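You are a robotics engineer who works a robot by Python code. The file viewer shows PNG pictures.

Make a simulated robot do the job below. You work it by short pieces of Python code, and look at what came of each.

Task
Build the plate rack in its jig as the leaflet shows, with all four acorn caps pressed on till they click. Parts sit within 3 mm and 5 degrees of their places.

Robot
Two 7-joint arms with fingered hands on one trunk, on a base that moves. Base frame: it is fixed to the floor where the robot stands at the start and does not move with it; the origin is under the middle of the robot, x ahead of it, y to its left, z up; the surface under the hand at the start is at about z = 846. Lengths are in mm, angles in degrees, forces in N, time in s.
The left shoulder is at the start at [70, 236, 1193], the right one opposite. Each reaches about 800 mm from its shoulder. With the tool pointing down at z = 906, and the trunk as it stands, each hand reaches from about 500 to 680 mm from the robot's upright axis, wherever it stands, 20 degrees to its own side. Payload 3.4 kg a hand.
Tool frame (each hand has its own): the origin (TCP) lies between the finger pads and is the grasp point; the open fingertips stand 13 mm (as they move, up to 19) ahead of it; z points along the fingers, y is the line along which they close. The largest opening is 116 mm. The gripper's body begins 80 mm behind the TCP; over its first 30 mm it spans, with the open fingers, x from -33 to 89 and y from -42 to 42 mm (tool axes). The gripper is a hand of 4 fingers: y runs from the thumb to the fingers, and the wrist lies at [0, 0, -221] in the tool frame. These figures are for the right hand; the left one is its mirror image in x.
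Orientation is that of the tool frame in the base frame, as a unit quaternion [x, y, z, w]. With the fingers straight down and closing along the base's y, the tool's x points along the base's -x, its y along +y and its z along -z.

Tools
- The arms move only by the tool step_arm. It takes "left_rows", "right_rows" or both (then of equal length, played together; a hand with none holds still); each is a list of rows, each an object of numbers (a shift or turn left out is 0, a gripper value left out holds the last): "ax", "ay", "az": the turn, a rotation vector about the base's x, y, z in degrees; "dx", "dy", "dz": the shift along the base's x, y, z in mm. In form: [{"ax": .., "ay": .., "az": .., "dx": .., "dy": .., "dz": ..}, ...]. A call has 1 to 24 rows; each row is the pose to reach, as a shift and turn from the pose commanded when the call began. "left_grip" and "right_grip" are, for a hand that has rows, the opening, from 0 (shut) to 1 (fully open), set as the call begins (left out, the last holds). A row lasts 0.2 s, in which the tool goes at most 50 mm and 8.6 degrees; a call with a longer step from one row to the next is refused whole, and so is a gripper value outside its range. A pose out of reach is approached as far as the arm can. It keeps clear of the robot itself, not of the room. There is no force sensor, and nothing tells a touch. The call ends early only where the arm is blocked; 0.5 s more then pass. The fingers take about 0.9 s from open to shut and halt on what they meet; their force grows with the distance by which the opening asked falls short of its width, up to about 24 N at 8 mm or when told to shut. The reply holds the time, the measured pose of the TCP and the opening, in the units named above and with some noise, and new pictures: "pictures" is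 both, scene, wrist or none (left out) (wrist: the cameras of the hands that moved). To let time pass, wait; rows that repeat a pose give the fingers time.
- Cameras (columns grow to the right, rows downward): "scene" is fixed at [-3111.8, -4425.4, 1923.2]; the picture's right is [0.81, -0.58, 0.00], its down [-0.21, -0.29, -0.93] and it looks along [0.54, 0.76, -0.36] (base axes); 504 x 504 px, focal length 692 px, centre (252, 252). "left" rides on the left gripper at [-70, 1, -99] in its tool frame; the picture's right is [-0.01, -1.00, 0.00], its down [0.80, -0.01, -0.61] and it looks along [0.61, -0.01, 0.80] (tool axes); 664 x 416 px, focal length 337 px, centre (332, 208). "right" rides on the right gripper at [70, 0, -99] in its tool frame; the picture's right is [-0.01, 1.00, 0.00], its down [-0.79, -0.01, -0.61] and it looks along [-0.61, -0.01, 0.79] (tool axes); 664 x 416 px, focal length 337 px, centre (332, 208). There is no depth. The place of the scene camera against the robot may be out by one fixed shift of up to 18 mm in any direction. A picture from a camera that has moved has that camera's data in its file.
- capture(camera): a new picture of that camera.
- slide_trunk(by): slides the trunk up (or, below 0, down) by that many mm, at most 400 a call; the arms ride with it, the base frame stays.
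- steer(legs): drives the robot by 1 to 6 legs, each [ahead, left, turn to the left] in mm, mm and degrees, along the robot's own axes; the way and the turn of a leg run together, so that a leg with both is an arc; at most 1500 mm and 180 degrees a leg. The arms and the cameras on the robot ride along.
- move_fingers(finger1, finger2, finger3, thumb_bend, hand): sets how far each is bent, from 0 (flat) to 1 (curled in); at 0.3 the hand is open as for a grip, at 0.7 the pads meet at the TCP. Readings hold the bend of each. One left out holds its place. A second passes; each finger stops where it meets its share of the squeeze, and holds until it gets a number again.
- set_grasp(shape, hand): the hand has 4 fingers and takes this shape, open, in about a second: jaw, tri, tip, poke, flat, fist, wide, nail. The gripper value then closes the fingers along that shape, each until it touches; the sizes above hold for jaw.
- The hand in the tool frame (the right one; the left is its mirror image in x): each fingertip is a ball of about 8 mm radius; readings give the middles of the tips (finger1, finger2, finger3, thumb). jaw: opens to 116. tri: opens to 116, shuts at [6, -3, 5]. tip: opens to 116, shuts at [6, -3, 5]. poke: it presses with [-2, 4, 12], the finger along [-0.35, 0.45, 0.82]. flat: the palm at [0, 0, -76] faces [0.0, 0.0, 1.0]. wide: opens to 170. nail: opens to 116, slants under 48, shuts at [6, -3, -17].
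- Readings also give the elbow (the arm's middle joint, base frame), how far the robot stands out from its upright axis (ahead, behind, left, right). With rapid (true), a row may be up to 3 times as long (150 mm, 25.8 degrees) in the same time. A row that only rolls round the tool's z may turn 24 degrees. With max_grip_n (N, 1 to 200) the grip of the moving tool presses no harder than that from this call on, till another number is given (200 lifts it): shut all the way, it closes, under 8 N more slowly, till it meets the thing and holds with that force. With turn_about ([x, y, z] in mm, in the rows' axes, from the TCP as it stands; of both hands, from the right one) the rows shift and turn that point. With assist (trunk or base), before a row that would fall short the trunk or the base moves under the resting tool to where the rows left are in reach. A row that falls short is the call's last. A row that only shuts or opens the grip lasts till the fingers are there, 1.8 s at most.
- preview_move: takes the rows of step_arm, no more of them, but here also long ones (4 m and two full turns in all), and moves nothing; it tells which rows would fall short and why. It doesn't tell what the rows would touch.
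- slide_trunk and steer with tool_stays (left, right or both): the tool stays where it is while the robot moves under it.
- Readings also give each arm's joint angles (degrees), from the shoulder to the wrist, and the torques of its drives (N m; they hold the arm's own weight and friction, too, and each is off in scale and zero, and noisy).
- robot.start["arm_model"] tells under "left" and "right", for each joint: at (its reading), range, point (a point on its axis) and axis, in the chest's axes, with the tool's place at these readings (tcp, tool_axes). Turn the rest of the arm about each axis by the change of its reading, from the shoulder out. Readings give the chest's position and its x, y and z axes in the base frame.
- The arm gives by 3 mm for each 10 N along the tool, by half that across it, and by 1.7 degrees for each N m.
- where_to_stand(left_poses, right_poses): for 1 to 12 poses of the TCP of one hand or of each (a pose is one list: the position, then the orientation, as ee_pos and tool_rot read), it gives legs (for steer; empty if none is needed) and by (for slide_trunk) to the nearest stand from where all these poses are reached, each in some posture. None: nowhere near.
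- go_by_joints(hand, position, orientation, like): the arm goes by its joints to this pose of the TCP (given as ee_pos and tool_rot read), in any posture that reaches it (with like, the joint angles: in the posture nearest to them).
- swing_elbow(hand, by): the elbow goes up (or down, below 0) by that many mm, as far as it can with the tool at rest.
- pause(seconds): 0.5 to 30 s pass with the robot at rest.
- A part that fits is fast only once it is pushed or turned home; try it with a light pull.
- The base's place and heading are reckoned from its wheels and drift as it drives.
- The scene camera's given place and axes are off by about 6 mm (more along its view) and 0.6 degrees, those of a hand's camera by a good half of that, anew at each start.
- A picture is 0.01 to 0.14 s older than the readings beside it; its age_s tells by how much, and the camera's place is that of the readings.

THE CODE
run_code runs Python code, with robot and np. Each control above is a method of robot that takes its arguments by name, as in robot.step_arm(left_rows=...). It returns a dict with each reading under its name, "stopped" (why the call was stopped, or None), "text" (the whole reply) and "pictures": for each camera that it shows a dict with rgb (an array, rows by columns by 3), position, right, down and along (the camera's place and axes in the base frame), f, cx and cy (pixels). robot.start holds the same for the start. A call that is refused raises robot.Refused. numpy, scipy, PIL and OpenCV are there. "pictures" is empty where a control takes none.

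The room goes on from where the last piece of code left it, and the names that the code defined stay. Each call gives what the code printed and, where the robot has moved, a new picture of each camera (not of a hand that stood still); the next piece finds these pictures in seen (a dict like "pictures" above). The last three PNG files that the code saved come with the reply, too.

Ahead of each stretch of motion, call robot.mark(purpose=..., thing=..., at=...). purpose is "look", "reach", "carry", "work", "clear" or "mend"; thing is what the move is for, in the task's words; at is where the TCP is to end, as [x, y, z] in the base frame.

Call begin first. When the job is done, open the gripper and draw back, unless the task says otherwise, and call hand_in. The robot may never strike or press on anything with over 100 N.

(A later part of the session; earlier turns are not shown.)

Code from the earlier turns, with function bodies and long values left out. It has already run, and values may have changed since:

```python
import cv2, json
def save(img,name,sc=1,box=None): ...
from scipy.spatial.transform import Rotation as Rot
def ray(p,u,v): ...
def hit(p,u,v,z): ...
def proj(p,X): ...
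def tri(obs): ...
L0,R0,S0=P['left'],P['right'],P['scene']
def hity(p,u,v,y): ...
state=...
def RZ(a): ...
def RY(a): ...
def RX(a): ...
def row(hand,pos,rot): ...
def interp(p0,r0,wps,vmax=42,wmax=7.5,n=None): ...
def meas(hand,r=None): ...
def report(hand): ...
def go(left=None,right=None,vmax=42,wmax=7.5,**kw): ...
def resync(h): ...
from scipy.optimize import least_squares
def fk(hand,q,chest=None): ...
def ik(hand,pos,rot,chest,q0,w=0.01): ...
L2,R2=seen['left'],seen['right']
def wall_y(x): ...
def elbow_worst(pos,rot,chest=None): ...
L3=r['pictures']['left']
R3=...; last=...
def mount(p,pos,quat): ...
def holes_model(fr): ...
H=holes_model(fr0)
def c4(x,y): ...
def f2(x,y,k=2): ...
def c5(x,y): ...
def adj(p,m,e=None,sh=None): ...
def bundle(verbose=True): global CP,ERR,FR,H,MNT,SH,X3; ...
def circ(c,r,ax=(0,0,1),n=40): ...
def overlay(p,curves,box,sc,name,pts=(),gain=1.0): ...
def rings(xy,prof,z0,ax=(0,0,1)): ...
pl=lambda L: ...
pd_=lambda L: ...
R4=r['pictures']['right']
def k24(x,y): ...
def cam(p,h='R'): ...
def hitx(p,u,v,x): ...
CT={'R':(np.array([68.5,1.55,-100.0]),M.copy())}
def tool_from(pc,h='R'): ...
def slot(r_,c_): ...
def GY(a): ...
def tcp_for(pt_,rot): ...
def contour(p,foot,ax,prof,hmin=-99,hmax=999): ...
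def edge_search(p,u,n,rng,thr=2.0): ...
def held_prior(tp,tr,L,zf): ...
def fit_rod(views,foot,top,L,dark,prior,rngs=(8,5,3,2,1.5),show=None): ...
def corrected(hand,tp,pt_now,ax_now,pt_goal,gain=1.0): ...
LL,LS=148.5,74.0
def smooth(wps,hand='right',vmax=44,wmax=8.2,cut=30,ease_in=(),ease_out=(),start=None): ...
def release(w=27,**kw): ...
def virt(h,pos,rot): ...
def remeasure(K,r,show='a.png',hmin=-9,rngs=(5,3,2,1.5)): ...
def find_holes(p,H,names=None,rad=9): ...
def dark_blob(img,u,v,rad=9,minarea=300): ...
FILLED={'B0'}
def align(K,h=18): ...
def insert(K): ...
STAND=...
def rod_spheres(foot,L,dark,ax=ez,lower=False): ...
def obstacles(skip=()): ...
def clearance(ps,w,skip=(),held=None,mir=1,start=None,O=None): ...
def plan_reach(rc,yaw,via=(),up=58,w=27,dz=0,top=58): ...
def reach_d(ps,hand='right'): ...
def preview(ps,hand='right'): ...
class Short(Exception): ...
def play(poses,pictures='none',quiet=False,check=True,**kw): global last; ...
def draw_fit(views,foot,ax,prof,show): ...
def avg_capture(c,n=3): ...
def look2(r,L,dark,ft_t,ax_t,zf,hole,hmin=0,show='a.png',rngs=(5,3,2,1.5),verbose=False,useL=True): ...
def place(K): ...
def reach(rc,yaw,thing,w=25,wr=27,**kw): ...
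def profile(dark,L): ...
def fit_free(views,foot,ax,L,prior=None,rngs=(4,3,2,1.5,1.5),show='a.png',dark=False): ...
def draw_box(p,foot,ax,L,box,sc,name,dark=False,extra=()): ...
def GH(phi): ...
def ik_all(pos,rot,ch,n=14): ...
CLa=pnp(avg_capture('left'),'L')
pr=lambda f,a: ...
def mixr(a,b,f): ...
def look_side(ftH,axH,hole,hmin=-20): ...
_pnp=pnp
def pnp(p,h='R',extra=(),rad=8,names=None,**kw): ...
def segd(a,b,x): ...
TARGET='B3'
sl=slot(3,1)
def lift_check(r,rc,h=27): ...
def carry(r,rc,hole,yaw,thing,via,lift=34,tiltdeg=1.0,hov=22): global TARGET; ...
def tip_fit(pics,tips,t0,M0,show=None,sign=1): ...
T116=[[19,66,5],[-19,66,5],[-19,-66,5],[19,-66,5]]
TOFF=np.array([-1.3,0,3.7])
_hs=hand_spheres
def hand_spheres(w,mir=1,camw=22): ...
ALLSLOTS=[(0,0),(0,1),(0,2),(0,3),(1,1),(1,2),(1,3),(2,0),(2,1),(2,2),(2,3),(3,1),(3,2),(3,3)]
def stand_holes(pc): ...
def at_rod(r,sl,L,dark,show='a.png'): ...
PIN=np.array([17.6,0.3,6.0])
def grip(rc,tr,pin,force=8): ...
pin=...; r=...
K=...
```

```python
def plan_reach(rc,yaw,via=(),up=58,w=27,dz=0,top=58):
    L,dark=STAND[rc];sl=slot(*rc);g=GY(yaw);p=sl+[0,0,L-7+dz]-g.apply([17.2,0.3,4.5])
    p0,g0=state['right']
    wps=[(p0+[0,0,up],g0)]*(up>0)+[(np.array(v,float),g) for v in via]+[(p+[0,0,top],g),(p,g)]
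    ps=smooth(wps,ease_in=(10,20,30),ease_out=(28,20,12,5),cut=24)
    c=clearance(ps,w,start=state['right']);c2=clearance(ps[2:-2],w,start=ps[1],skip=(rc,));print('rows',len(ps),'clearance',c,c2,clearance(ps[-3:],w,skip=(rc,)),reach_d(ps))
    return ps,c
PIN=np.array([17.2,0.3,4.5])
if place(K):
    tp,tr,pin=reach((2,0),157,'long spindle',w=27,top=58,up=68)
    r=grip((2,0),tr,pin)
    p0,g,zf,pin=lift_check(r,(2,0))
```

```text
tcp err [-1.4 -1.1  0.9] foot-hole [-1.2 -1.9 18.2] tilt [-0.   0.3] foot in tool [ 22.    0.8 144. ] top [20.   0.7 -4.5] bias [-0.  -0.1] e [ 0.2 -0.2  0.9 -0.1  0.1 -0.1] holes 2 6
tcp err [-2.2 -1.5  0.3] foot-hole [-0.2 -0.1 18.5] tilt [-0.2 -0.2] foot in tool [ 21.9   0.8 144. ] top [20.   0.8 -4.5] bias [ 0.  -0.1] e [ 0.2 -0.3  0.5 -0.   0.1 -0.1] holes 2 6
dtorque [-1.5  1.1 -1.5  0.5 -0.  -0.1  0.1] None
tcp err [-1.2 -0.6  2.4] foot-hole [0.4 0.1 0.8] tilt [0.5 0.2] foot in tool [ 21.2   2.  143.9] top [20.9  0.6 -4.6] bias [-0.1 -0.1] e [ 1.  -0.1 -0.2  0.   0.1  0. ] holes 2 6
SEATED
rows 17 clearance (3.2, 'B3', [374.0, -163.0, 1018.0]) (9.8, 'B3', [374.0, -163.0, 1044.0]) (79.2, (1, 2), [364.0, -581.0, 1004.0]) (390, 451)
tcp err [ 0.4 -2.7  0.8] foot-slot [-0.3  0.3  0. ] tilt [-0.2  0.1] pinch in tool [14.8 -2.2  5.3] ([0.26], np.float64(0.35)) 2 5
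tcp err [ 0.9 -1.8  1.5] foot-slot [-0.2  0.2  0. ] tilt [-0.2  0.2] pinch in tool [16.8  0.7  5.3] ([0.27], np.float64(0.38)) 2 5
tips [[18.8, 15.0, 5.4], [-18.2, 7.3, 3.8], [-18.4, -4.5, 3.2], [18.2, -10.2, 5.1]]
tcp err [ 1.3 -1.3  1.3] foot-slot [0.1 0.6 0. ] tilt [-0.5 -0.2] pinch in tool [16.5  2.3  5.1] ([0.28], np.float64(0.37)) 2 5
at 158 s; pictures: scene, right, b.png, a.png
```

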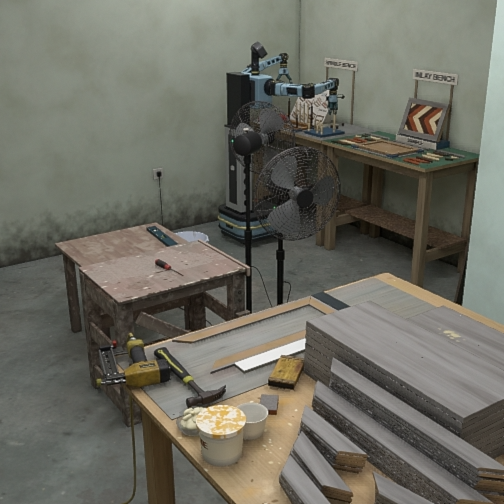

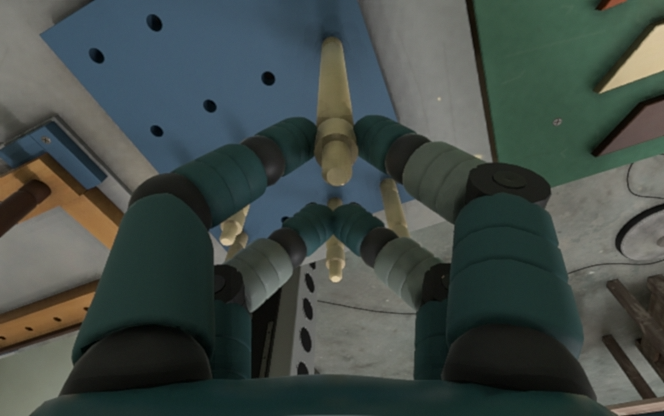

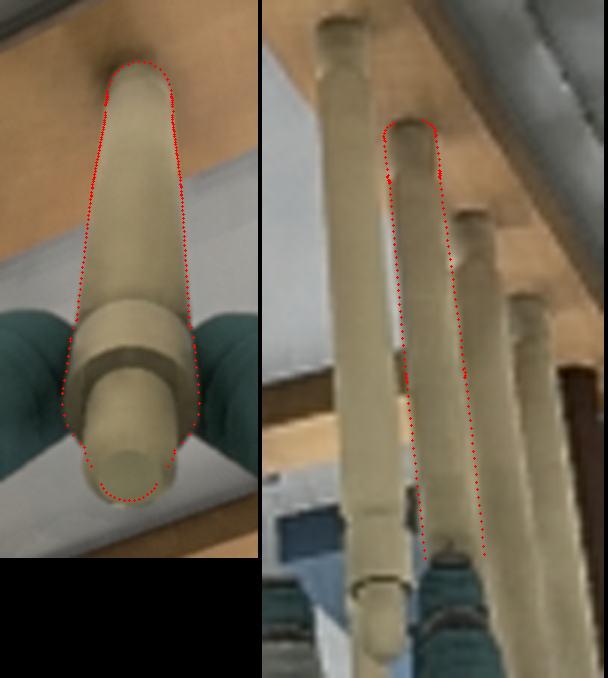

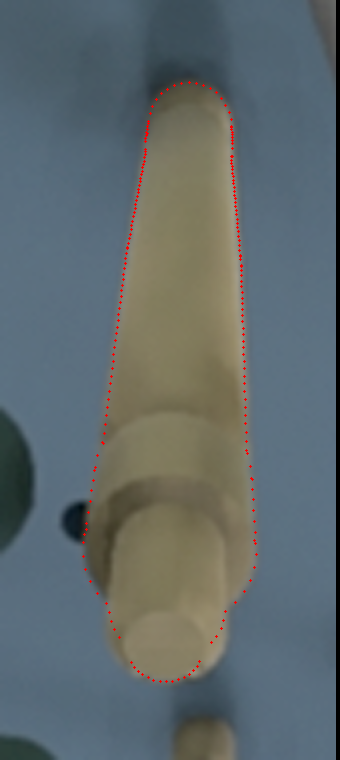

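```python
K=carry(r,(2,0),'B1',157,'long spindle',via=[[378,-520,910],[365,-420,912],[348,-360,912],[348,-100,912],H['B1']+[-10,0,38]],lift=42,tiltdeg=0.1,hov=20)
```

```text
tcp err [ 1.3 -1.3  1.3] foot-slot [0.  0.6 0. ] tilt [-0.5 -0.2] pinch in tool [16.5  2.3  5.1] ([0.29], np.float64(0.37)) 2 5
rows 22 clearance (10.4, 'B0', [379.0, -69.0, 1032.0]) (358, 503)
tips [[18.8, 15.0, 5.4], [-19.1, 7.8, 3.8], [-18.4, -4.5, 3.2], [18.0, -10.7, 5.3]]
tcp err [-1.8 -2.1  0.6] foot-hole [-1.  -3.  20.5] tilt [0.1 0.3] foot in tool [ 18.6   2.1 146.4] top [17.6  2.1 -2.1] bias [ 0.  -0.3] e [-0.5 -0.7  0.1 -0.1  0.1 -0. ] holes 4 6
at 164 s; pictures: scene, right, a.png
```

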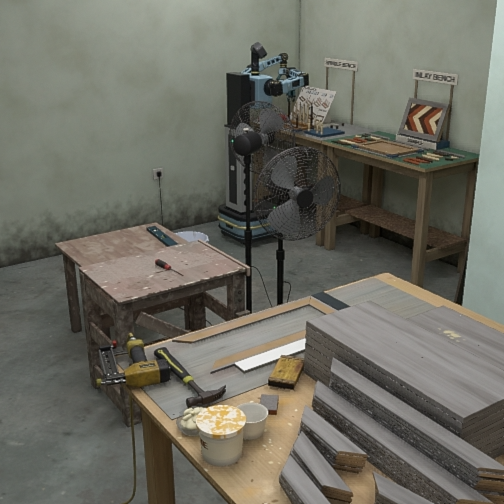

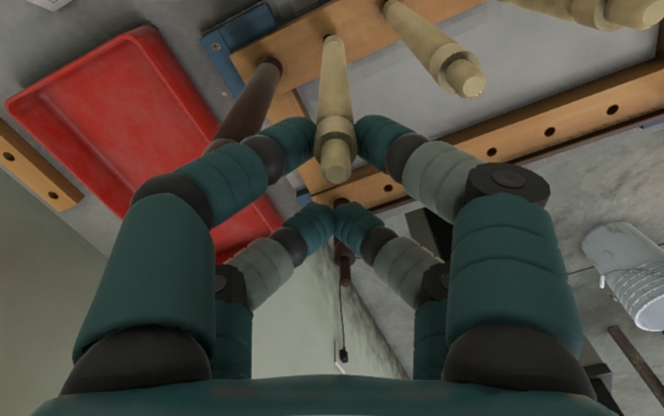

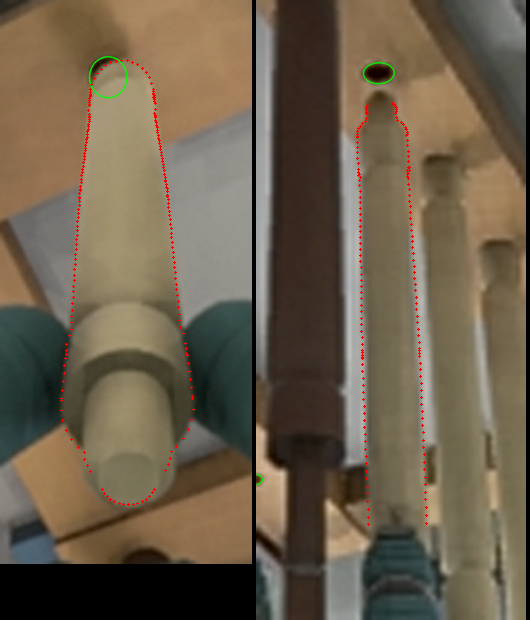

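```python
state['right']=(state['right'][0]+[-0.3,-1.4,0.7],state['right'][1])
p1,g1=corrected('right',K['tp'],K['f'],K['a'],H['B1']);print(clearance([(p1,g1)],10),clearance([(p1,g1)],25))
assert clearance([(p1,g1)],25)[0]>1.5
if place(K):
    tp,tr,pin=reach((1,3),157,'short spindle',w=25,wr=25,top=50,up=62,via=[[310,-200,1075],[300,-400,1040]])
    r=grip((1,3),tr,pin)
    p0,g,zf,pin=lift_check(r,(1,3))
```

```text
(2.9, 'B0', [379.0, -68.0, 1013.0]) (2.3, 'B0', [379.0, -68.0, 1013.0])
tcp err [-1.  -0.6  1.1] foot-hole [ 0.3 -0.1 20.1] tilt [0. 0.] foot in tool [ 18.6   2.  146.4] top [17.5  2.1 -2.1] bias [ 0.1 -0.3] e [ 0.3 -0.8  0.7 -0.1  0.1 -0. ] holes 4 5
dtorque [-1.  -1.4 -1.  -0.2  0.1  0.  -0. ] None
tcp err [-0.5  0.4  1.9] foot-hole [ 0.1  0.1 -0.5] tilt [0.3 0.4] foot in tool [ 18.1   3.3 146.3] top [17.7  1.9 -2.1] bias [ 0.1 -0.3] e [ 0.4  0.5  0.2  0.   0.1 -0.1] holes 3 4
SEATED
rows 17 clearance (1.8, (0, 3), [308.0, -430.0, 930.0]) (5.1, (0, 3), [308.0, -430.0, 947.0]) (1.8, (0, 3), [308.0, -430.0, 930.0]) (317, 505)
tcp err [1.1 0.7 0.7] foot-slot [ 0.2  0.2 -0. ] tilt [-0.1  0. ] pinch in tool [16.5  1.2  5.2] ([0.03], np.float64(0.47)) 1 0
tips [[18.7, 16.3, 4.7], [-19.7, 7.0, 4.2], [-19.1, -8.1, 4.1], [17.9, -13.2, 4.0]]
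tcp err [1.  1.  0.9] foot-slot [0.4 0.4 0. ] tilt [-0.5 -0.3] pinch in tool [16.5  1.7  5.4] ([0.17], np.float64(0.51)) 2 0
at 174 s; pictures: scene, right, b.png, a.png
```

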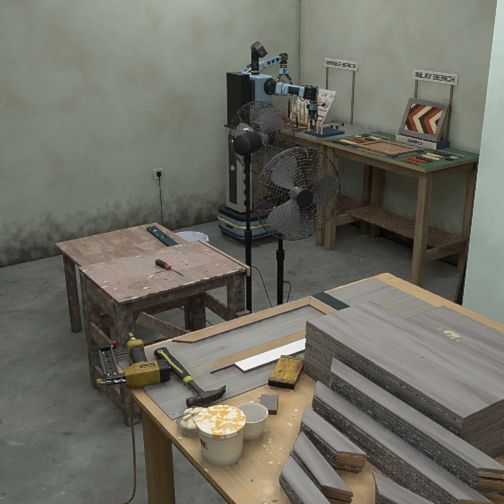

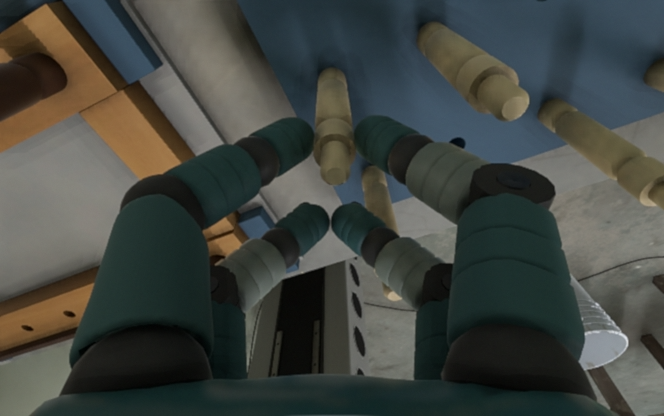

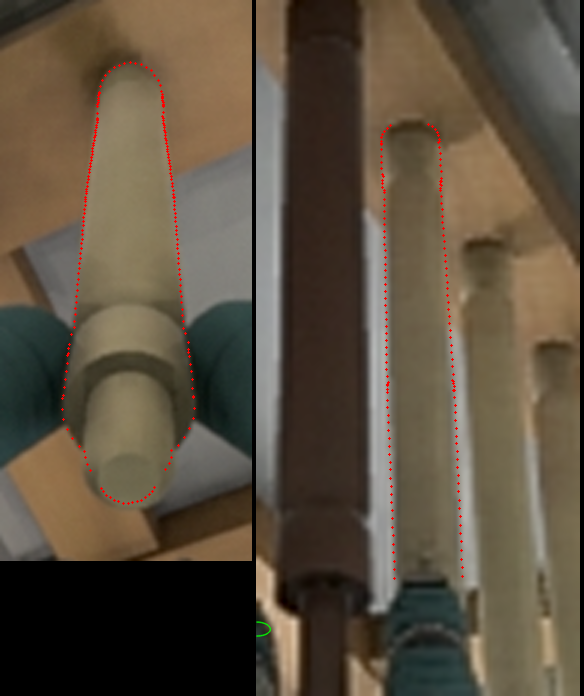

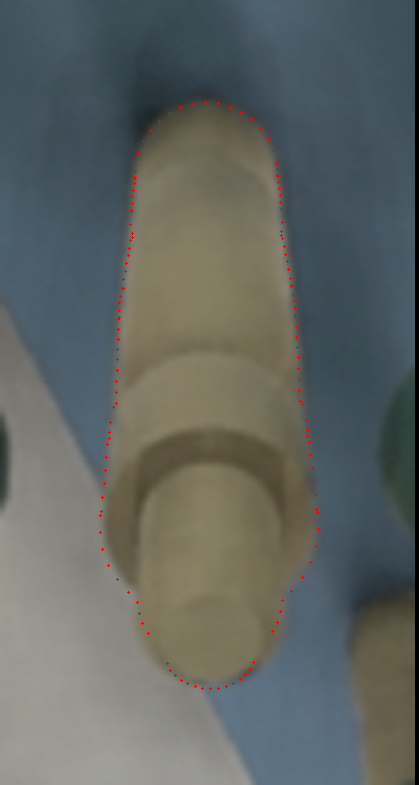

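```python
LREF=CLa
gref=cv2.cvtColor(LREF['rgb'],cv2.COLOR_RGB2GRAY)
LM=[]
for X in [X3['sp2'],X3['sp3'],X3['lfL'],X3['screw']]: LM.append((np.array(X),proj(LREF,X)))
mask=np.zeros_like(gref);mask[5:110,100:660]=255;mask[110:190,165:420]=255;mask[190:225,195:260]=255
for u in cv2.goodFeaturesToTrack(gref,60,0.03,9,mask=mask)[:,0]:
    u=u+0.5;LM.append((hit(LREF,*u,850),u))
def track_left(p):
    g=cv2.cvtColor(p['rgb'],cv2.COLOR_RGB2GRAY).astype(np.float32)
    def nrm(a): a=a.astype(np.float32);a=np.log(a+10);a=a-cv2.GaussianBlur(a,(0,0),5);return np.clip(128+a*200,0,255).astype(np.uint8)
    U=np.array([u for _,u in LM],np.float32)-0.5
    V,st,er=cv2.calcOpticalFlowPyrLK(nrm(gref),nrm(g),U,None,winSize=(11,11),maxLevel=1)
    k=(st[:,0]==1)&(er[:,0]<np.percentile(er[st==1],75))&(np.linalg.norm(V-U,axis=1)<5)
    return [(LM[i][0],V[i]+0.5) for i in np.where(k)[0]]
def pnp(p,h='R',extra=(),rad=8,names=None,**kw):
    if h=='R' and names is None: names=[k for k in H if k!=TARGET]
    if h=='L' and USE_LM: extra=track_left(p);kw['verbose']=False
    return _pnp(p,h,extra,rad,names,**kw)
USE_LM=True
pl=avg_capture('left');c1=pnp(pl,'L');c2=_pnp(pl,'L');print(c1['position']-c2['position'],[np.round(proj(c1,H[k])-proj(c2,H[k]),2).tolist() for k in ('F1','F5')])
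K=carry(r,(1,3),'F5',157,'short spindle',via=[[308,-385,930],[288,-295,930],H['F5']+[8,0,45]],lift=50,tiltdeg=0.2,hov=21)
```

```text
pnp ['F1', 'F2', 'F3', 'F4', 'F5'] e [-0.35, 0.81, -0.26, 0.05, 0.01, -0.08] res [0.0, 0.1, 0.1, 0.0, 0.0]
[ 0.6 -0.3 -0.1] [[-0.02, 0.0], [0.06, -0.02]]
tcp err [1.  1.  0.9] foot-slot [0.4 0.4 0. ] tilt [-0.5 -0.3] pinch in tool [16.5  1.7  5.4] ([0.16], np.float64(0.51)) 2 0
rows 14 clearance (3.0, (0, 3), [308.0, -429.0, 931.0]) (276, 325)
Traceback (most recent call last):
  File "code73", line 22, in <module>
    K=carry(r,(1,3),'F5',157,'short spindle',via=[[308,-385,930],[288,-295,930],H['F5']+[8,0,45]],lift=50,tiltdeg=0.2,hov=21)
  File "code66", line 33, in carry
    c=clearance(ps,12,skip=(rc,),held=rod_spheres(ft_t,L,dark,ax_t,True),start=state['right']);print('rows',len(ps),'clearance',c,reach_d(ps));assert c[0]>4 and preview(ps)
                                                                                                                                                      ^^^^^^^^^^^^^^^^^^^^^^
AssertionError
at 174 s; pictures: none, as the robot has not moved
```

```python
def carry(r,rc,hole,yaw,thing,via,lift=34,tiltdeg=0.2,hov=21):
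    global TARGET
    TARGET=hole;L,dark=STAND[rc]
    p0,g,zf,pin=lift_check(r,rc)
    top_t=np.array([pin[0]+0.5,pin[1],zf-L]);ft_t=np.array([top_t[0]+0.005*L,top_t[1]-L*np.radians(tiltdeg),zf]);ax_t=top_t-ft_t;ax_t/=np.linalg.norm(ax_t)
    g2=GY(yaw);g2=Rot.from_rotvec(np.cross(g2.apply(ax_t),[0,0,1]))*g2
    end=H[hole]+[0,0,hov]-g2.apply(ft_t)
    ps=[(p0+[0,0,z],g) for z in (1,5,11,19)]
    wps=[(p0+[0,0,lift],g)]+[(np.array(v,float)-g2.apply(ft_t),g2) for v in via]+[(end,g2)]
    ps+=smooth(wps,start=ps[-1],ease_in=(14,24),ease_out=(28,18,10,4),cut=24,vmax=40)
    hd=rod_spheres(ft_t,L,dark,ax_t,True)
    c=clearance(ps[4:],12,skip=(rc,),held=hd);c0=clearance(ps[:5],12,skip=(rc,),held=hd);c1=clearance([(end-[0,0,hov],g2)],25,skip=(rc,))
    print('rows',len(ps),'clearance',c,c0,'seated',c1,reach_d(ps));assert c[0]>4 and c0[0]>1 and c1[0]>1 and preview(ps)
    robot.mark(purpose='carry',thing=thing,at=(end-[0,0,hov]).tolist())
    del STAND[rc]
    r=play({'right':ps+[ps[-1]]},pictures='wrist',quiet=True)
    t=r['right_fingertips'];print('tips',t);assert t[0][1]-t[3][1]>19,'lost'
    tp,tr,f_,a_=look2(r,L,dark,ft_t,ax_t,zf,hole,hmin=-9,rngs=(8,5,3,2,1.5))
    return dict(tp=tp,tr=tr,f=f_,a=a_,zf=zf,L=L,dark=dark,hole=hole,thing=thing)
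K=carry(r,(1,3),'F5',157,'short spindle',via=[[308,-385,930],[288,-295,930],H['F5']+[8,0,45]],lift=50)
```

```text
tcp err [1.  1.  0.9] foot-slot [0.3 0.4 0. ] tilt [-0.5 -0.3] pinch in tool [16.5  1.7  5.4] ([0.17], np.float64(0.51)) 2 0
rows 14 clearance (12.0, (0, 3), [308.0, -429.0, 963.0]) (3.0, (0, 3), [308.0, -429.0, 931.0]) seated (3.0, 'F6', [233.0, -257.0, 938.0]) (275, 325)
tips [[19.0, 13.3, 4.3], [-19.0, 5.9, 3.2], [-19.3, -5.9, 3.7], [18.0, -11.1, 3.9]]
tcp err [-1.2  0.8  0.2] foot-hole [-1.7  1.7 21.1] tilt [ 1.1 -0.8] foot in tool [16.9  0.5 72.3] top [17.9  1.5 -1.7] bias [ 0.  -0.3] e [ 0.4 -0.8 -1.2 -0.  -0.  -0.1] holes 4 5
at 177 s; pictures: scene, right, a.png
```

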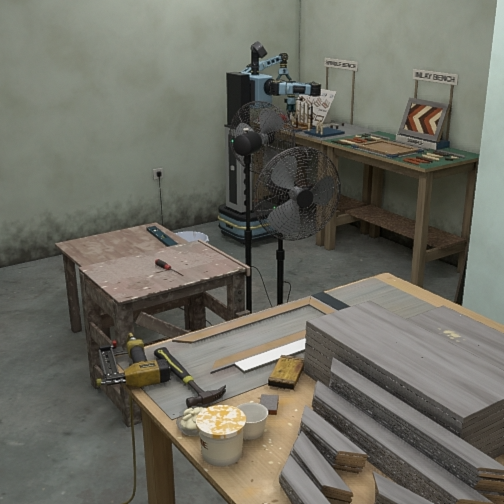

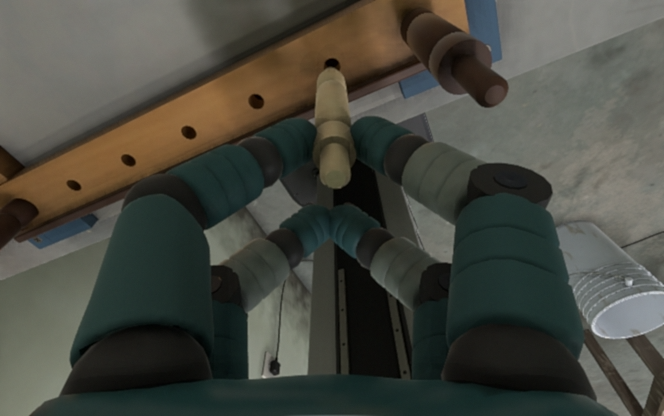

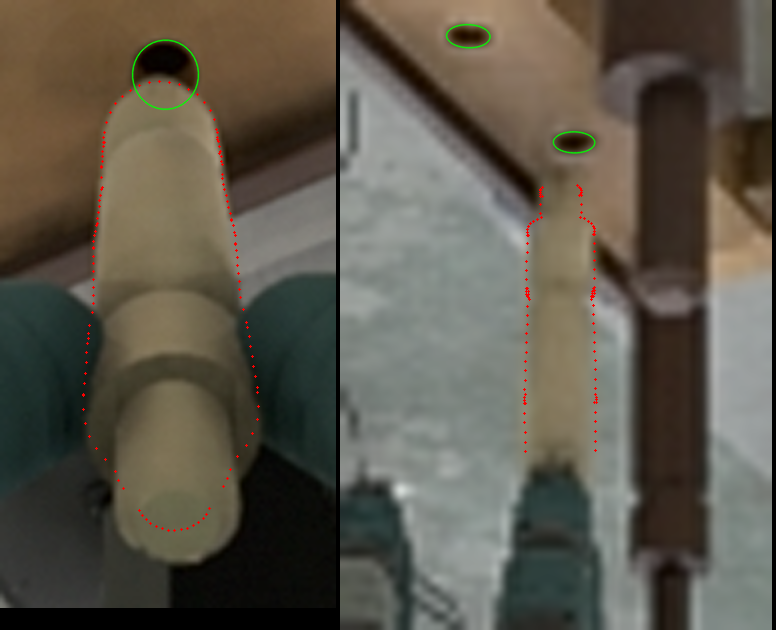

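```python
def profile(dark,L):
    if dark: return [(-16,2.5),(-14,4),(-0.01,4),(0,8.6),(12,8.6),(12.01,8.2),(L/2,8.9),(L-12.01,8.2),(L-12,8.6),(L,8.6),(L+0.01,4.1),(L+23.2,4.1),(L+24.7,2.6)]
    return [(-14.5,2.7),(-10,4.4),(-0.01,4.4),(0,7.1),(12,7.1),(15,6.2),(18,6.9),(L/2,7.3),(L-18,6.9),(L-15,6.2),(L-12,7.1),(L,7.1),(L+0.01,4.5),(L+11.5,4.5),(L+14.5,2.7)]
import inspect
def look2(r,L,dark,ft_t,ax_t,zf,hole,hmin=0,show='a.png',rngs=(5,3,2,1.5),verbose=False,useL=True):
    pr=avg_capture('right',2)
    C=pnp(pr,verbose=verbose,extra=[]);CL=pnp(avg_capture('left',2),'L',verbose=verbose)
    o=C.get('holes',{});XH=np.array([H[k] for k in o]).reshape(-1,3);UH=np.array([v[:2] for v in o.values()]).reshape(-1,2)
    for X,u in RLM(C): XH=np.r_[XH,[X]];UH=np.r_[UH,[u]]
    prof=profile(dark,L);ft=np.array(ft_t,float);at=np.array(ax_t,float);e=np.zeros(6);C0=cam(pr);Z6=np.zeros(6)
    e[:3]=C['position']-C0['position'];e[3:]=np.degrees(Rot.from_matrix(np.array([C['right'],C['down'],C['along']]).T@np.array([C0['right'],C0['down'],C0['along']])).as_rotvec())
    pm,qm=meas('right')
    for rng in rngs:
        C=adj(C0,Z6,e);tp,tr=tool_from(C);foot=tp+tr.apply(ft);ax=tr.apply(at);D=[]
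        views=[(C,hmin*2,200)]+[(CL,hmin,L-26)]*useL
        for j,(p,h0,h1) in enumerate(views):
            X,n,hh=contour(p,foot,ax,prof,h0,h1);u=proj(p,X);off,w,co,ci=edge_search(p,u,n,rng if j==0 else max(1.3,rng*0.55))
            w=w*~((co[:,1]>co[:,0]*1.08)&(co[:,1]>co[:,2]*0.985))*~(ci[:,1]>ci[:,0]*1.08)
            if j==0: w=w*np.where(hh<1,1.5,np.where(hh>L-13,0.7,1))
            D.append((tr.inv().apply(X-foot),n,u+n*off[:,None],w))
        def f(x):
            Cx=adj(C0,Z6,x[5:11]);tp,tr=tool_from(Cx);Rm=Rot.from_rotvec([x[3]/L,x[4]/L,0]);out=[];f1=ft+x[:3];b=f1+Rm.apply(at)*(zf-5)
            for j,(X,n,eg,w) in enumerate(D):
                d=(((proj((Cx,CL)[j],tp+tr.apply(f1+Rm.apply(X)))-eg)*n).sum(1)+x[11+j])/(0.25*rng+0.1)
                out.append(0.5*w*np.sign(d)*np.sqrt(np.log1p(d*d)))
            return np.concatenate(out+[[(f1[2]-zf)/0.25,(b[0]-17.2)/1.0,(b[1]-0.8)/1.5],x[11:]/0.5,((proj(Cx,XH)-UH)/0.2).ravel(),x[5:11]/np.array([1.2]*3+[0.13]*3),(tp-pm)/1.2])
        s_=least_squares(f,np.r_[np.zeros(5),e,0,0]);x=s_.x
        ft=ft+x[:3];at=Rot.from_rotvec([x[3]/L,x[4]/L,0]).apply(at);e=x[5:11]
    C=adj(C0,Z6,e);tp,tr=tool_from(C);f_=tp+tr.apply(ft);a_=tr.apply(at);look2.C=C
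    if show: draw_fit([(C,hmin*2,200),(CL,hmin,L-26)],f_,a_,prof,show)
    print('tcp err',tp-state['right'][0],'foot-hole',f_-H[hole],'tilt',np.degrees(a_[:2]),'foot in tool',ft,'top',ft+at*L,'bias',x[11:],'e',e,'holes',len(XH),len(CL.get('holes',[])))
    return tp,tr,f_,a_
RLM=lambda C:[]
K['tp'],K['tr'],K['f'],K['a']=look2(None,LS,False,np.array([17,0.7,72.3]),np.array([-0.01,0.01,-1]),K['zf'],'F5',hmin=-9,rngs=(4,3,2,1.5))
```

```text
tcp err [-1.2  0.8  0.3] foot-hole [-1.2  1.5 21.3] tilt [-1. -0.] foot in tool [17.4  0.5 72.2] top [15.5  1.7 -1.8] bias [ 0.  -0.2] e [ 0.5 -0.8 -1.1 -0.  -0.  -0.1] holes 4 5
at 177 s; pictures: a.png
```

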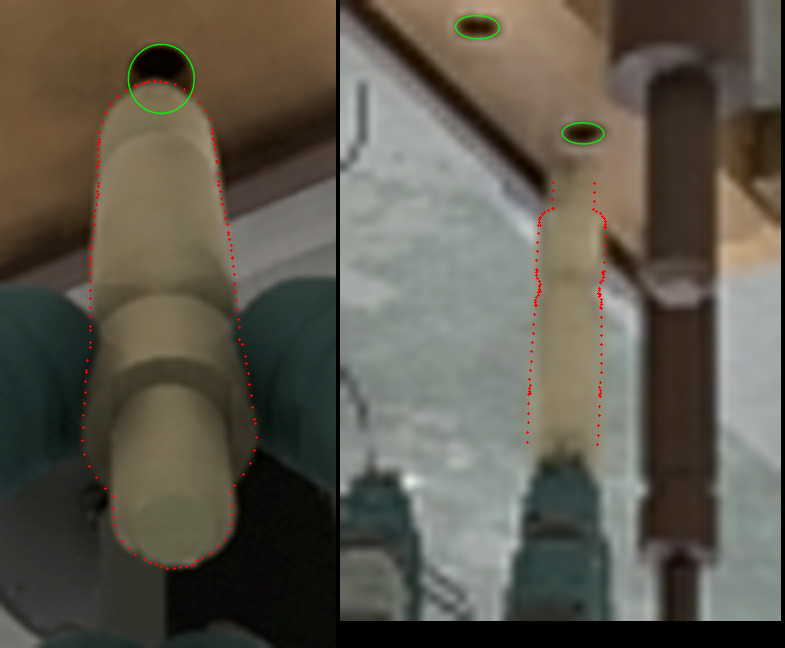

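```python
PIN=np.array([17.6,0.3,4.5])
def insert(K):
    h=K['f'][2]-H[K['hole']][2]
    p1,g1=corrected('right',K['tp'],K['f'],K['a'],H[K['hole']],0.7)
    zs=[z for z in (18.5,) if z<h-0.5] or [h-0.3]
    if np.linalg.norm((K['f']-H[K['hole']])[:2])>1.2: zs=zs+[min(zs[0],16.5)]
    zs+=[13,9,4,0,-1.2]
    tq0=np.array(last['right_joint torques'])
    r=play({'right':[(p1+[0,0,z],g1) for z in zs]},pictures='wrist',quiet=True)
    FILLED.add(K['hole']);print('dtorque',np.array(last['right_joint torques'])-tq0,r['stopped'])
    top0=K['tr'].inv().apply(K['f']+K['a']*K['L']-K['tp'])
    remeasure(K,r,hmin=0,show='b.png')
    d=K['f']-H[K['hole']];ok=abs(d[2])<1.6 and np.linalg.norm(d[:2])<2.0 and fit_ok(K)
    print('SEATED' if ok else 'NOT SEATED');return ok
def fit_ok(K):
    """the top must still be where the outline says: the spindle has not slid up in the pinch"""
    X,n,hh=contour(look2.C,K['f'],K['a'],profile(K['dark'],K['L']),K['L']+9,999);u=proj(look2.C,X)
    k=n[:,1]>0.6;off,w,_,_=edge_search(look2.C,u[k],n[k],8);m=np.median(off[w>0.2]) if (w>0.2).sum()>2 else 0
    print('top outline offset px',round(float(m),1));return abs(m)<3.5
if place(K):
    tp,tr,pin=reach((0,3),157,'short spindle',w=25,wr=25,top=48,up=62,via=[[262,-350,1005]])
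    r=grip((0,3),tr,pin)
    K=carry(r,(0,3),'F4',157,'short spindle',via=[[285,-385,930],[288,-250,930],H['F4']+[8,0,45]],lift=50)
```

```text
tcp err [-0.9  1.2  0.4] foot-hole [ 0.7  0.4 19.2] tilt [-0.2  0.1] foot in tool [17.6  0.5 72.1] top [15.6  1.6 -1.8] bias [-0.  -0.1] e [ 0.1 -0.   0.5  0.   0.  -0. ] holes 4 5
dtorque [-0.  -1.1 -0.2  0.6 -0.   0.   0.1] None
tcp err [0.5 0.6 1.1] foot-hole [-0.2 -0.  -0.3] tilt [ 1.  -0.5] foot in tool [15.6  0.6 72.1] top [15.5  1.8 -1.9] bias [ 0.3 -0.4] e [ 0.5  0.2 -0.7 -0.  -0.  -0. ] holes 2 4
top outline offset px 0.6
SEATED
rows 11 clearance (0.8, 'F6', [235.0, -259.0, 942.0]) (12.8, 'F5', [235.0, -260.0, 972.0]) (46.7, 'F6', [248.0, -428.0, 930.0]) (260, 278)
tcp err [ 0.3 -0.1  0.4] foot-slot [-0.3 -0.2 -0. ] tilt [-0.3  0. ] pinch in tool [16.4  0.8  5. ] ([-0.11], np.float64(0.33)) 1 1
tcp err [0.8 0.6 0.1] foot-slot [-0.6  0.5 -0. ] tilt [-0.2  0.1] pinch in tool [16.7  0.5  4.2] ([-0.12], np.float64(0.34)) 1 0
tips [[18.7, 15.0, 5.2], [-19.2, 5.6, 3.8], [-18.6, -6.0, 4.0], [18.6, -11.9, 4.1]]
tcp err [ 0.6  0.  -0.2] foot-slot [-0.1  0.2 -0. ] tilt [-0.9 -0.9] pinch in tool [17.   1.5  3.9] ([0.04], np.float64(0.42)) 0 1
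rows 16 clearance (19.0, 'F6', [271.0, -311.0, 1001.0]) (48.6, 'F6', [248.0, -427.0, 930.0]) seated (6.5, 'F5', [233.0, -209.0, 937.0]) (261, 313)
tips [[18.9, 13.9, 4.2], [-19.2, 5.6, 3.8], [-18.2, -5.7, 4.0], [17.8, -11.0, 3.5]]
tcp err [-0.  -0.1  0.4] foot-hole [ 0.5  0.2 21.3] tilt [-0.8 -0. ] foot in tool [18.5  0.3 70.8] top [17.   1.4 -3.2] bias [-0.  -0.2] e [ 0.2  0.2 -0.1  0.  -0.  -0.1] holes 3 3
at 189 s; pictures: scene, right, b.png, a.png
```

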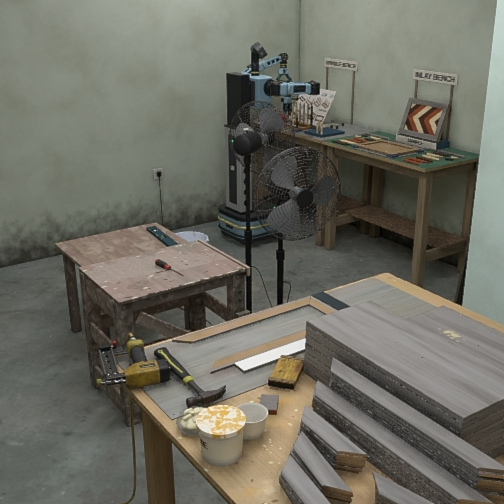

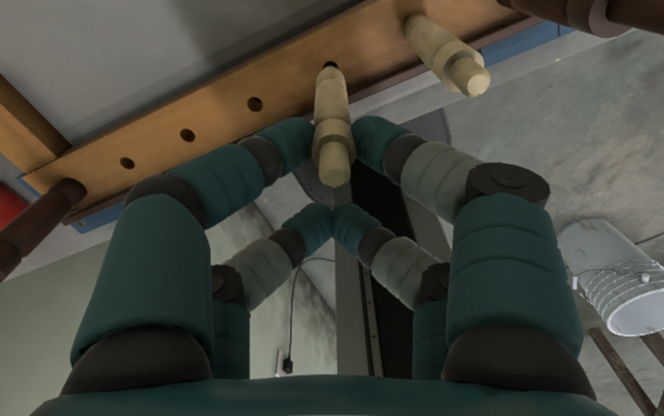

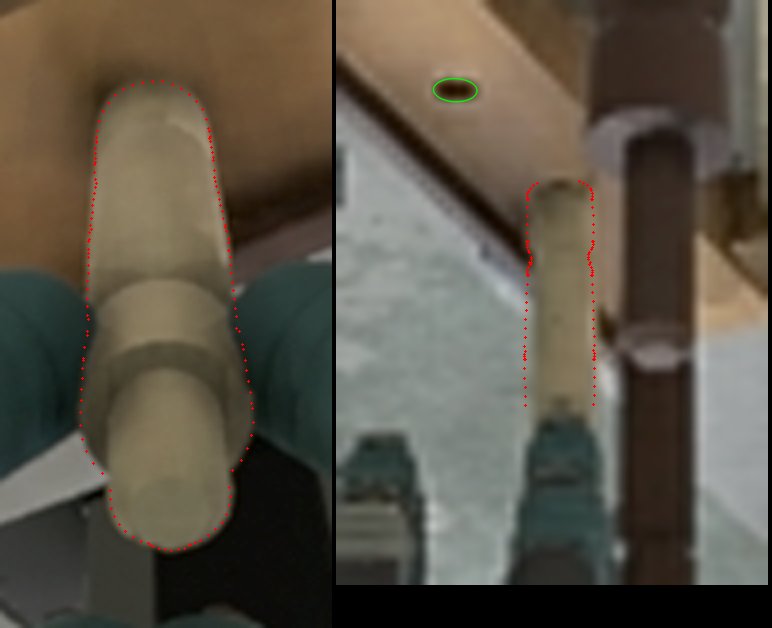

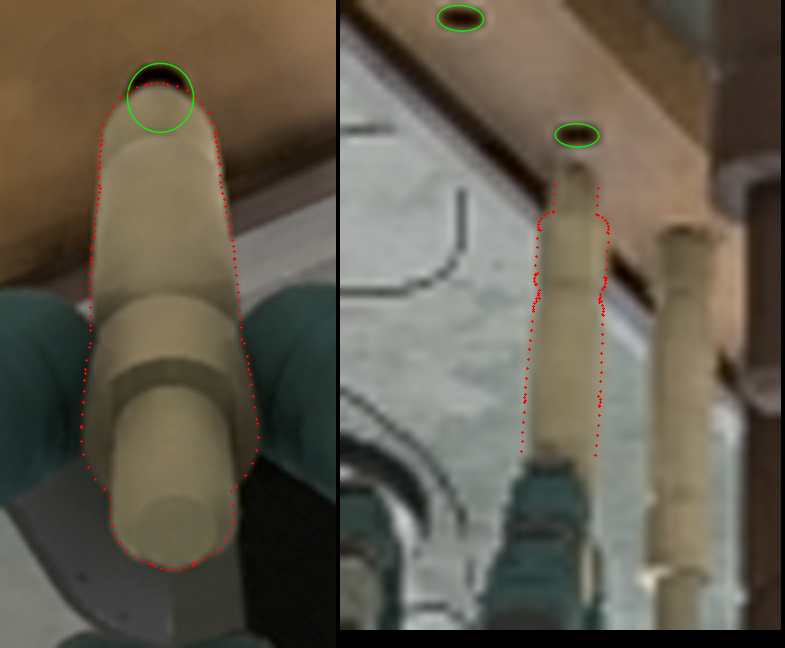

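```python
def plan_reach(rc,yaw,via=(),up=58,w=27,dz=0,top=58):
    L,dark=STAND[rc];sl=slot(*rc);g=GY(yaw);p=sl+[0,0,L-7+dz]-g.apply([18.5,0.2,4.2])
    p0,g0=state['right']
    wps=[(p0+[0,0,up],g0)]*(up>0)+[(np.array(v,float),g) for v in via]+[(p+[0,0,top],g),(p,g)]
    ps=smooth(wps,ease_in=(10,20,30),ease_out=(28,20,12,5),cut=24)
    c=clearance(ps,w,start=state['right']);c2=clearance(ps[2:-2],w,start=ps[1],skip=(rc,));print('rows',len(ps),'clearance',c,c2,clearance(ps[-3:],w,skip=(rc,)),reach_d(ps))
    return ps,c
if place(K):
    tp,tr,pin=reach((1,2),157,'short spindle',w=25,wr=25,top=50,up=62,via=[[270,-350,1005]])
    r=grip((1,2),tr,pin)
    K=carry(r,(1,2),'F3',157,'short spindle',via=[[305,-420,925],[288,-340,930],[288,-205,930],H['F3']+[8,0,45]],lift=50)
```

```text
dtorque [ 0.3  0.8  0.3  0.3  0.  -0.   0. ] None
tcp err [-1.1  1.   1.9] foot-hole [-0.3  0.2  0.5] tilt [-1.   0.8] foot in tool [19.6  1.1 70.5] top [16.7  1.4 -3.4] bias [ 0.1 -0.1] e [ 0.2 -0.3  0.3 -0.1  0.   0. ] holes 3 3
top outline offset px 0.4
SEATED
rows 14 clearance (3.8, 'F4', [234.0, -209.0, 940.0]) (11.3, 'F4', [234.0, -210.0, 971.0]) (15.5, (0, 1), [305.0, -479.0, 930.0]) (282, 332)
tcp err [-1.2  0.8 -0.3] foot-slot [-0.3 -0.2 -0. ] tilt [-0.1  0. ] pinch in tool [19.6  0.7  3.9] ([-0.12], np.float64(0.39)) 1 2
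tcp err [-0.9  1.2  0.5] foot-slot [-0.3 -0.1 -0. ] tilt [-0.3  0.1] pinch in tool [17.4  0.8  4.7] ([-0.05], np.float64(0.35)) 1 2
tips [[19.1, 14.0, 4.5], [-20.0, 6.8, 4.6], [-19.2, -8.6, 4.2], [17.5, -16.3, 5.2]]
tcp err [-0.5  0.9  0.3] foot-slot [-0.1 -0.1 -0. ] tilt [0.4 1.3] pinch in tool [17.3 -1.   4.5] ([-0.07], np.float64(0.48)) 0 1
rows 18 clearance (18.2, 'F4', [233.0, -163.0, 958.0]) (17.2, (0, 1), [306.0, -481.0, 930.0]) seated (6.2, 'F4', [233.0, -163.0, 937.0]) (289, 337)
tips [[18.7, 12.5, 3.8], [-18.9, 5.6, 4.0], [-19.0, -5.3, 4.1], [17.7, -12.7, 4.1]]
tcp err [-1.1 -0.   0.1] foot-hole [-1.5 -0.7 21. ] tilt [-0.1  0.7] foot in tool [18.3 -0.5 71.3] top [17.4 -0.9 -2.7] bias [ 0.1 -0.2] e [ 0.2  1.2  0.5  0.1  0.  -0. ] holes 2 3
at 203 s; pictures: scene, right, b.png, a.png
```

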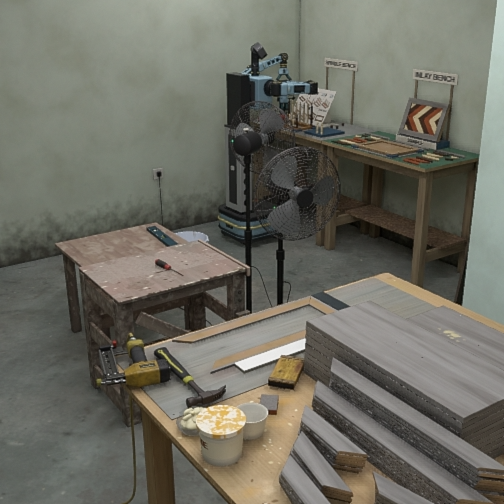

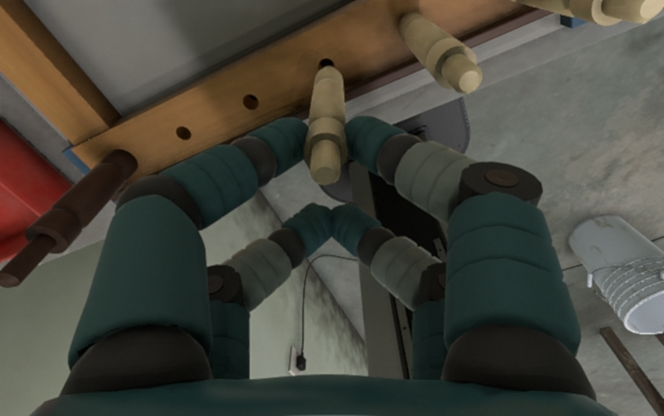

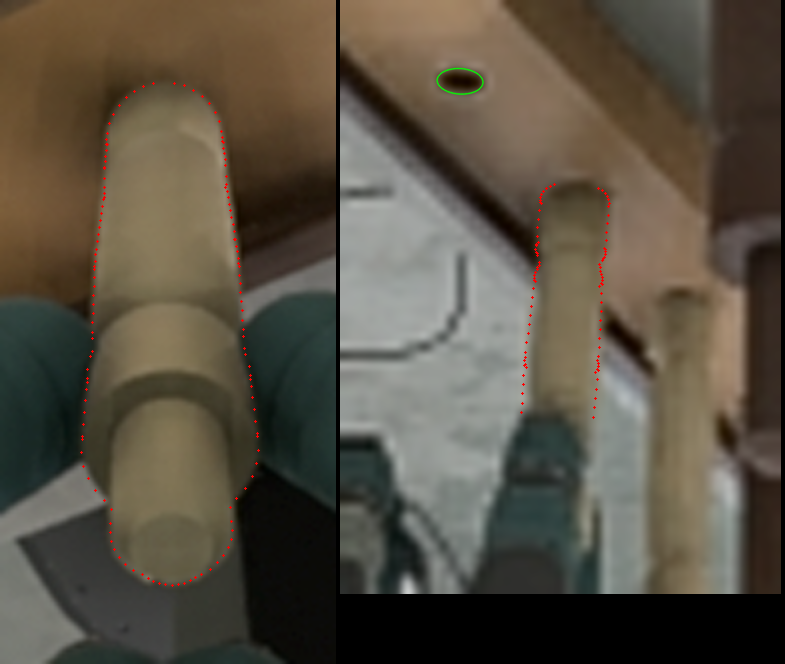

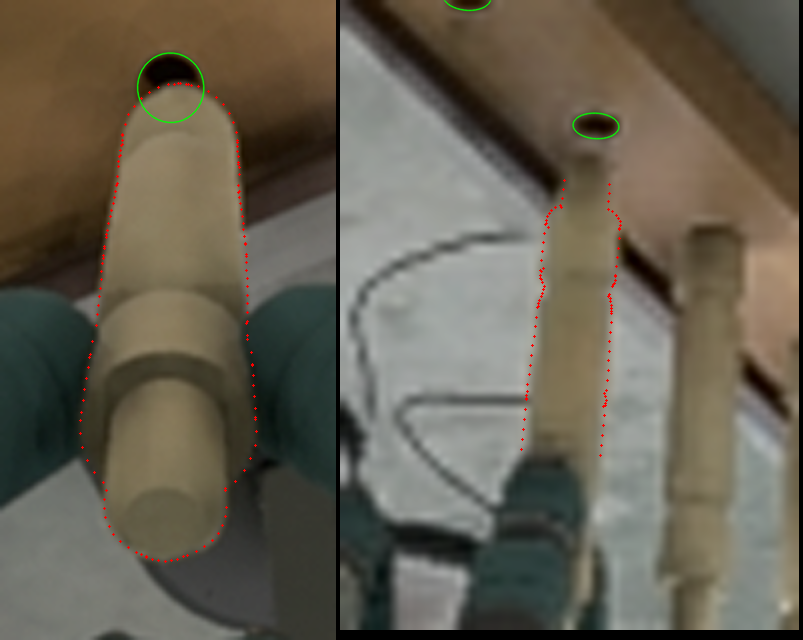

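```python
def RLM(C):
    if TARGET in FILLED: return []
    X=H[TARGET];c=proj(C,X);u=proj(C,circ(X,4.4,n=72))[:-1];n=u-c;n/=np.linalg.norm(n,axis=1)[:,None];d=np.zeros(2)
    for rng in (4,2,1.5):
        off,w,co,ci=edge_search(C,u+d,n,rng);k=(n[:,1]<-0.35)&(w>0.3)&(ci[:,0]<0.62*co[:,0])
        if k.sum()<16: return []
        d=d+np.linalg.lstsq(n[k],off[k],rcond=None)[0]
    print('rim',np.round(d,2).tolist(),k.sum());return [(X,c+d)]
print(RLM(look2.C))
if place(K):
    tp,tr,pin=reach((0,1),157,'short spindle',w=25,wr=25,top=50,up=62,via=[[262,-350,1008]])
    r=grip((0,1),tr,pin)
    K=carry(r,(0,1),'F2',157,'short spindle',via=[[280,-470,922],[288,-340,930],[288,-158,930],H['F2']+[8,0,45]],lift=50)
```

```text
rim [-0.23, 0.68] 28
[(array([ 250.1, -170. ,  866. ]), array([326.5,  67.7]))]
tcp err [-1.2 -0.8 -0.6] foot-hole [-0.2 -0.7 18.3] tilt [0.1 0. ] foot in tool [18.2 -0.6 71.2] top [17.3 -1.  -2.8] bias [ 0.  -0.2] e [-0.5 -0.5 -0.1 -0.   0.  -0. ] holes 2 2
dtorque [-0.9 -0.  -0.4  0.3 -0.1 -0.1  0. ] None
tcp err [-1.   0.4  0.2] foot-hole [ 1.4  2.6 -0.4] tilt [-1.5 -1.5] foot in tool [18.8 -2.5 71.2] top [16.9 -0.1 -2.7] bias [-0. -0.] e [ 0.2 -0.8 -0.2 -0.  -0.  -0. ] holes 2 2
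NOT SEATED
at 206 s; pictures: scene, right, a.png, b.png
```

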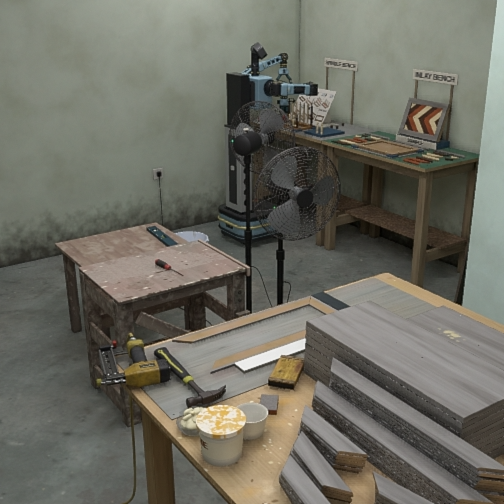

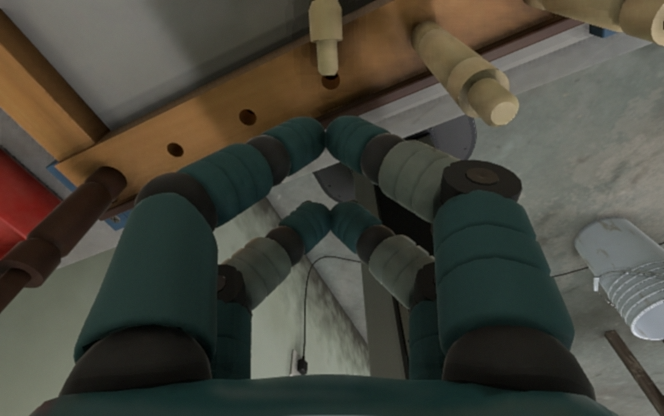

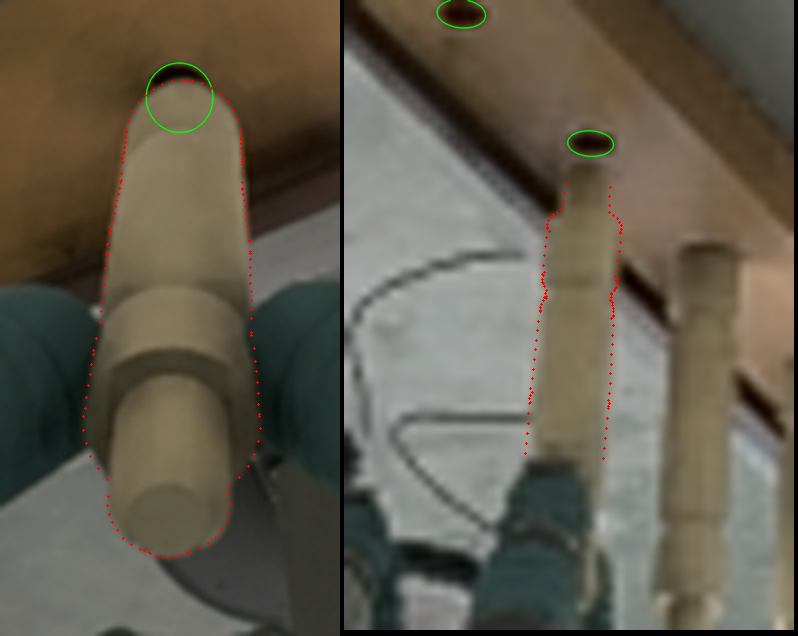

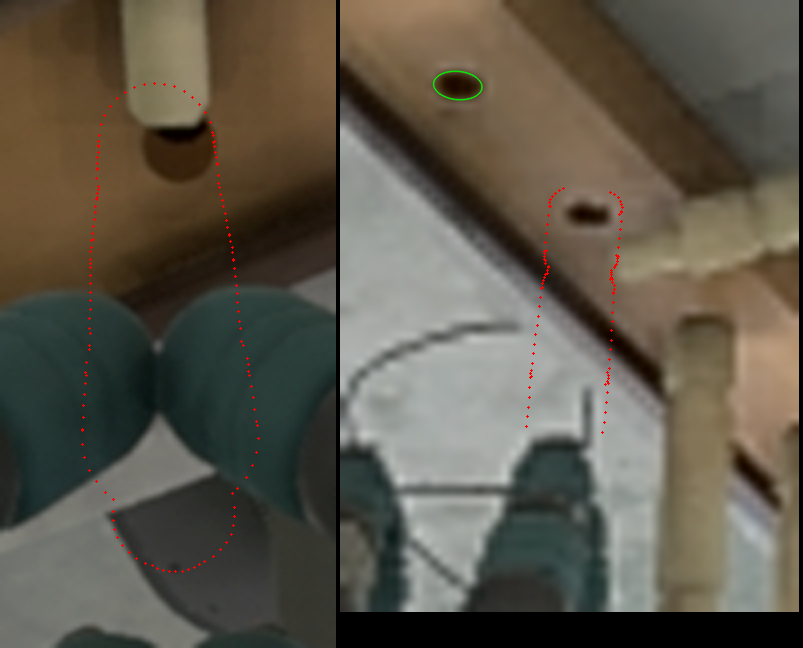

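```python
FILLED.discard('F3');print(last['right_fingertips'])
Ra=avg_capture('right');La=avg_capture('left');TARGET=None
Ca=pnp(Ra);CLa=pnp(La,'L')
save(Ra['rgb'],'d.png',6,(240,0,440,130))
save(La['rgb'],'e.png',8,(230,200,410,340))
```

```text
[[18.7, 6.2, 5.5], [-19.2, 6.7, 5.8], [-18.7, -7.0, 5.7], [17.8, -7.7, 5.0]]
pnp ['F1', 'F2'] e [0.16, -0.83, -0.2, -0.03, -0.01, -0.03] res [0.0, 0.0]
at 206 s; pictures: d.png, e.png
```

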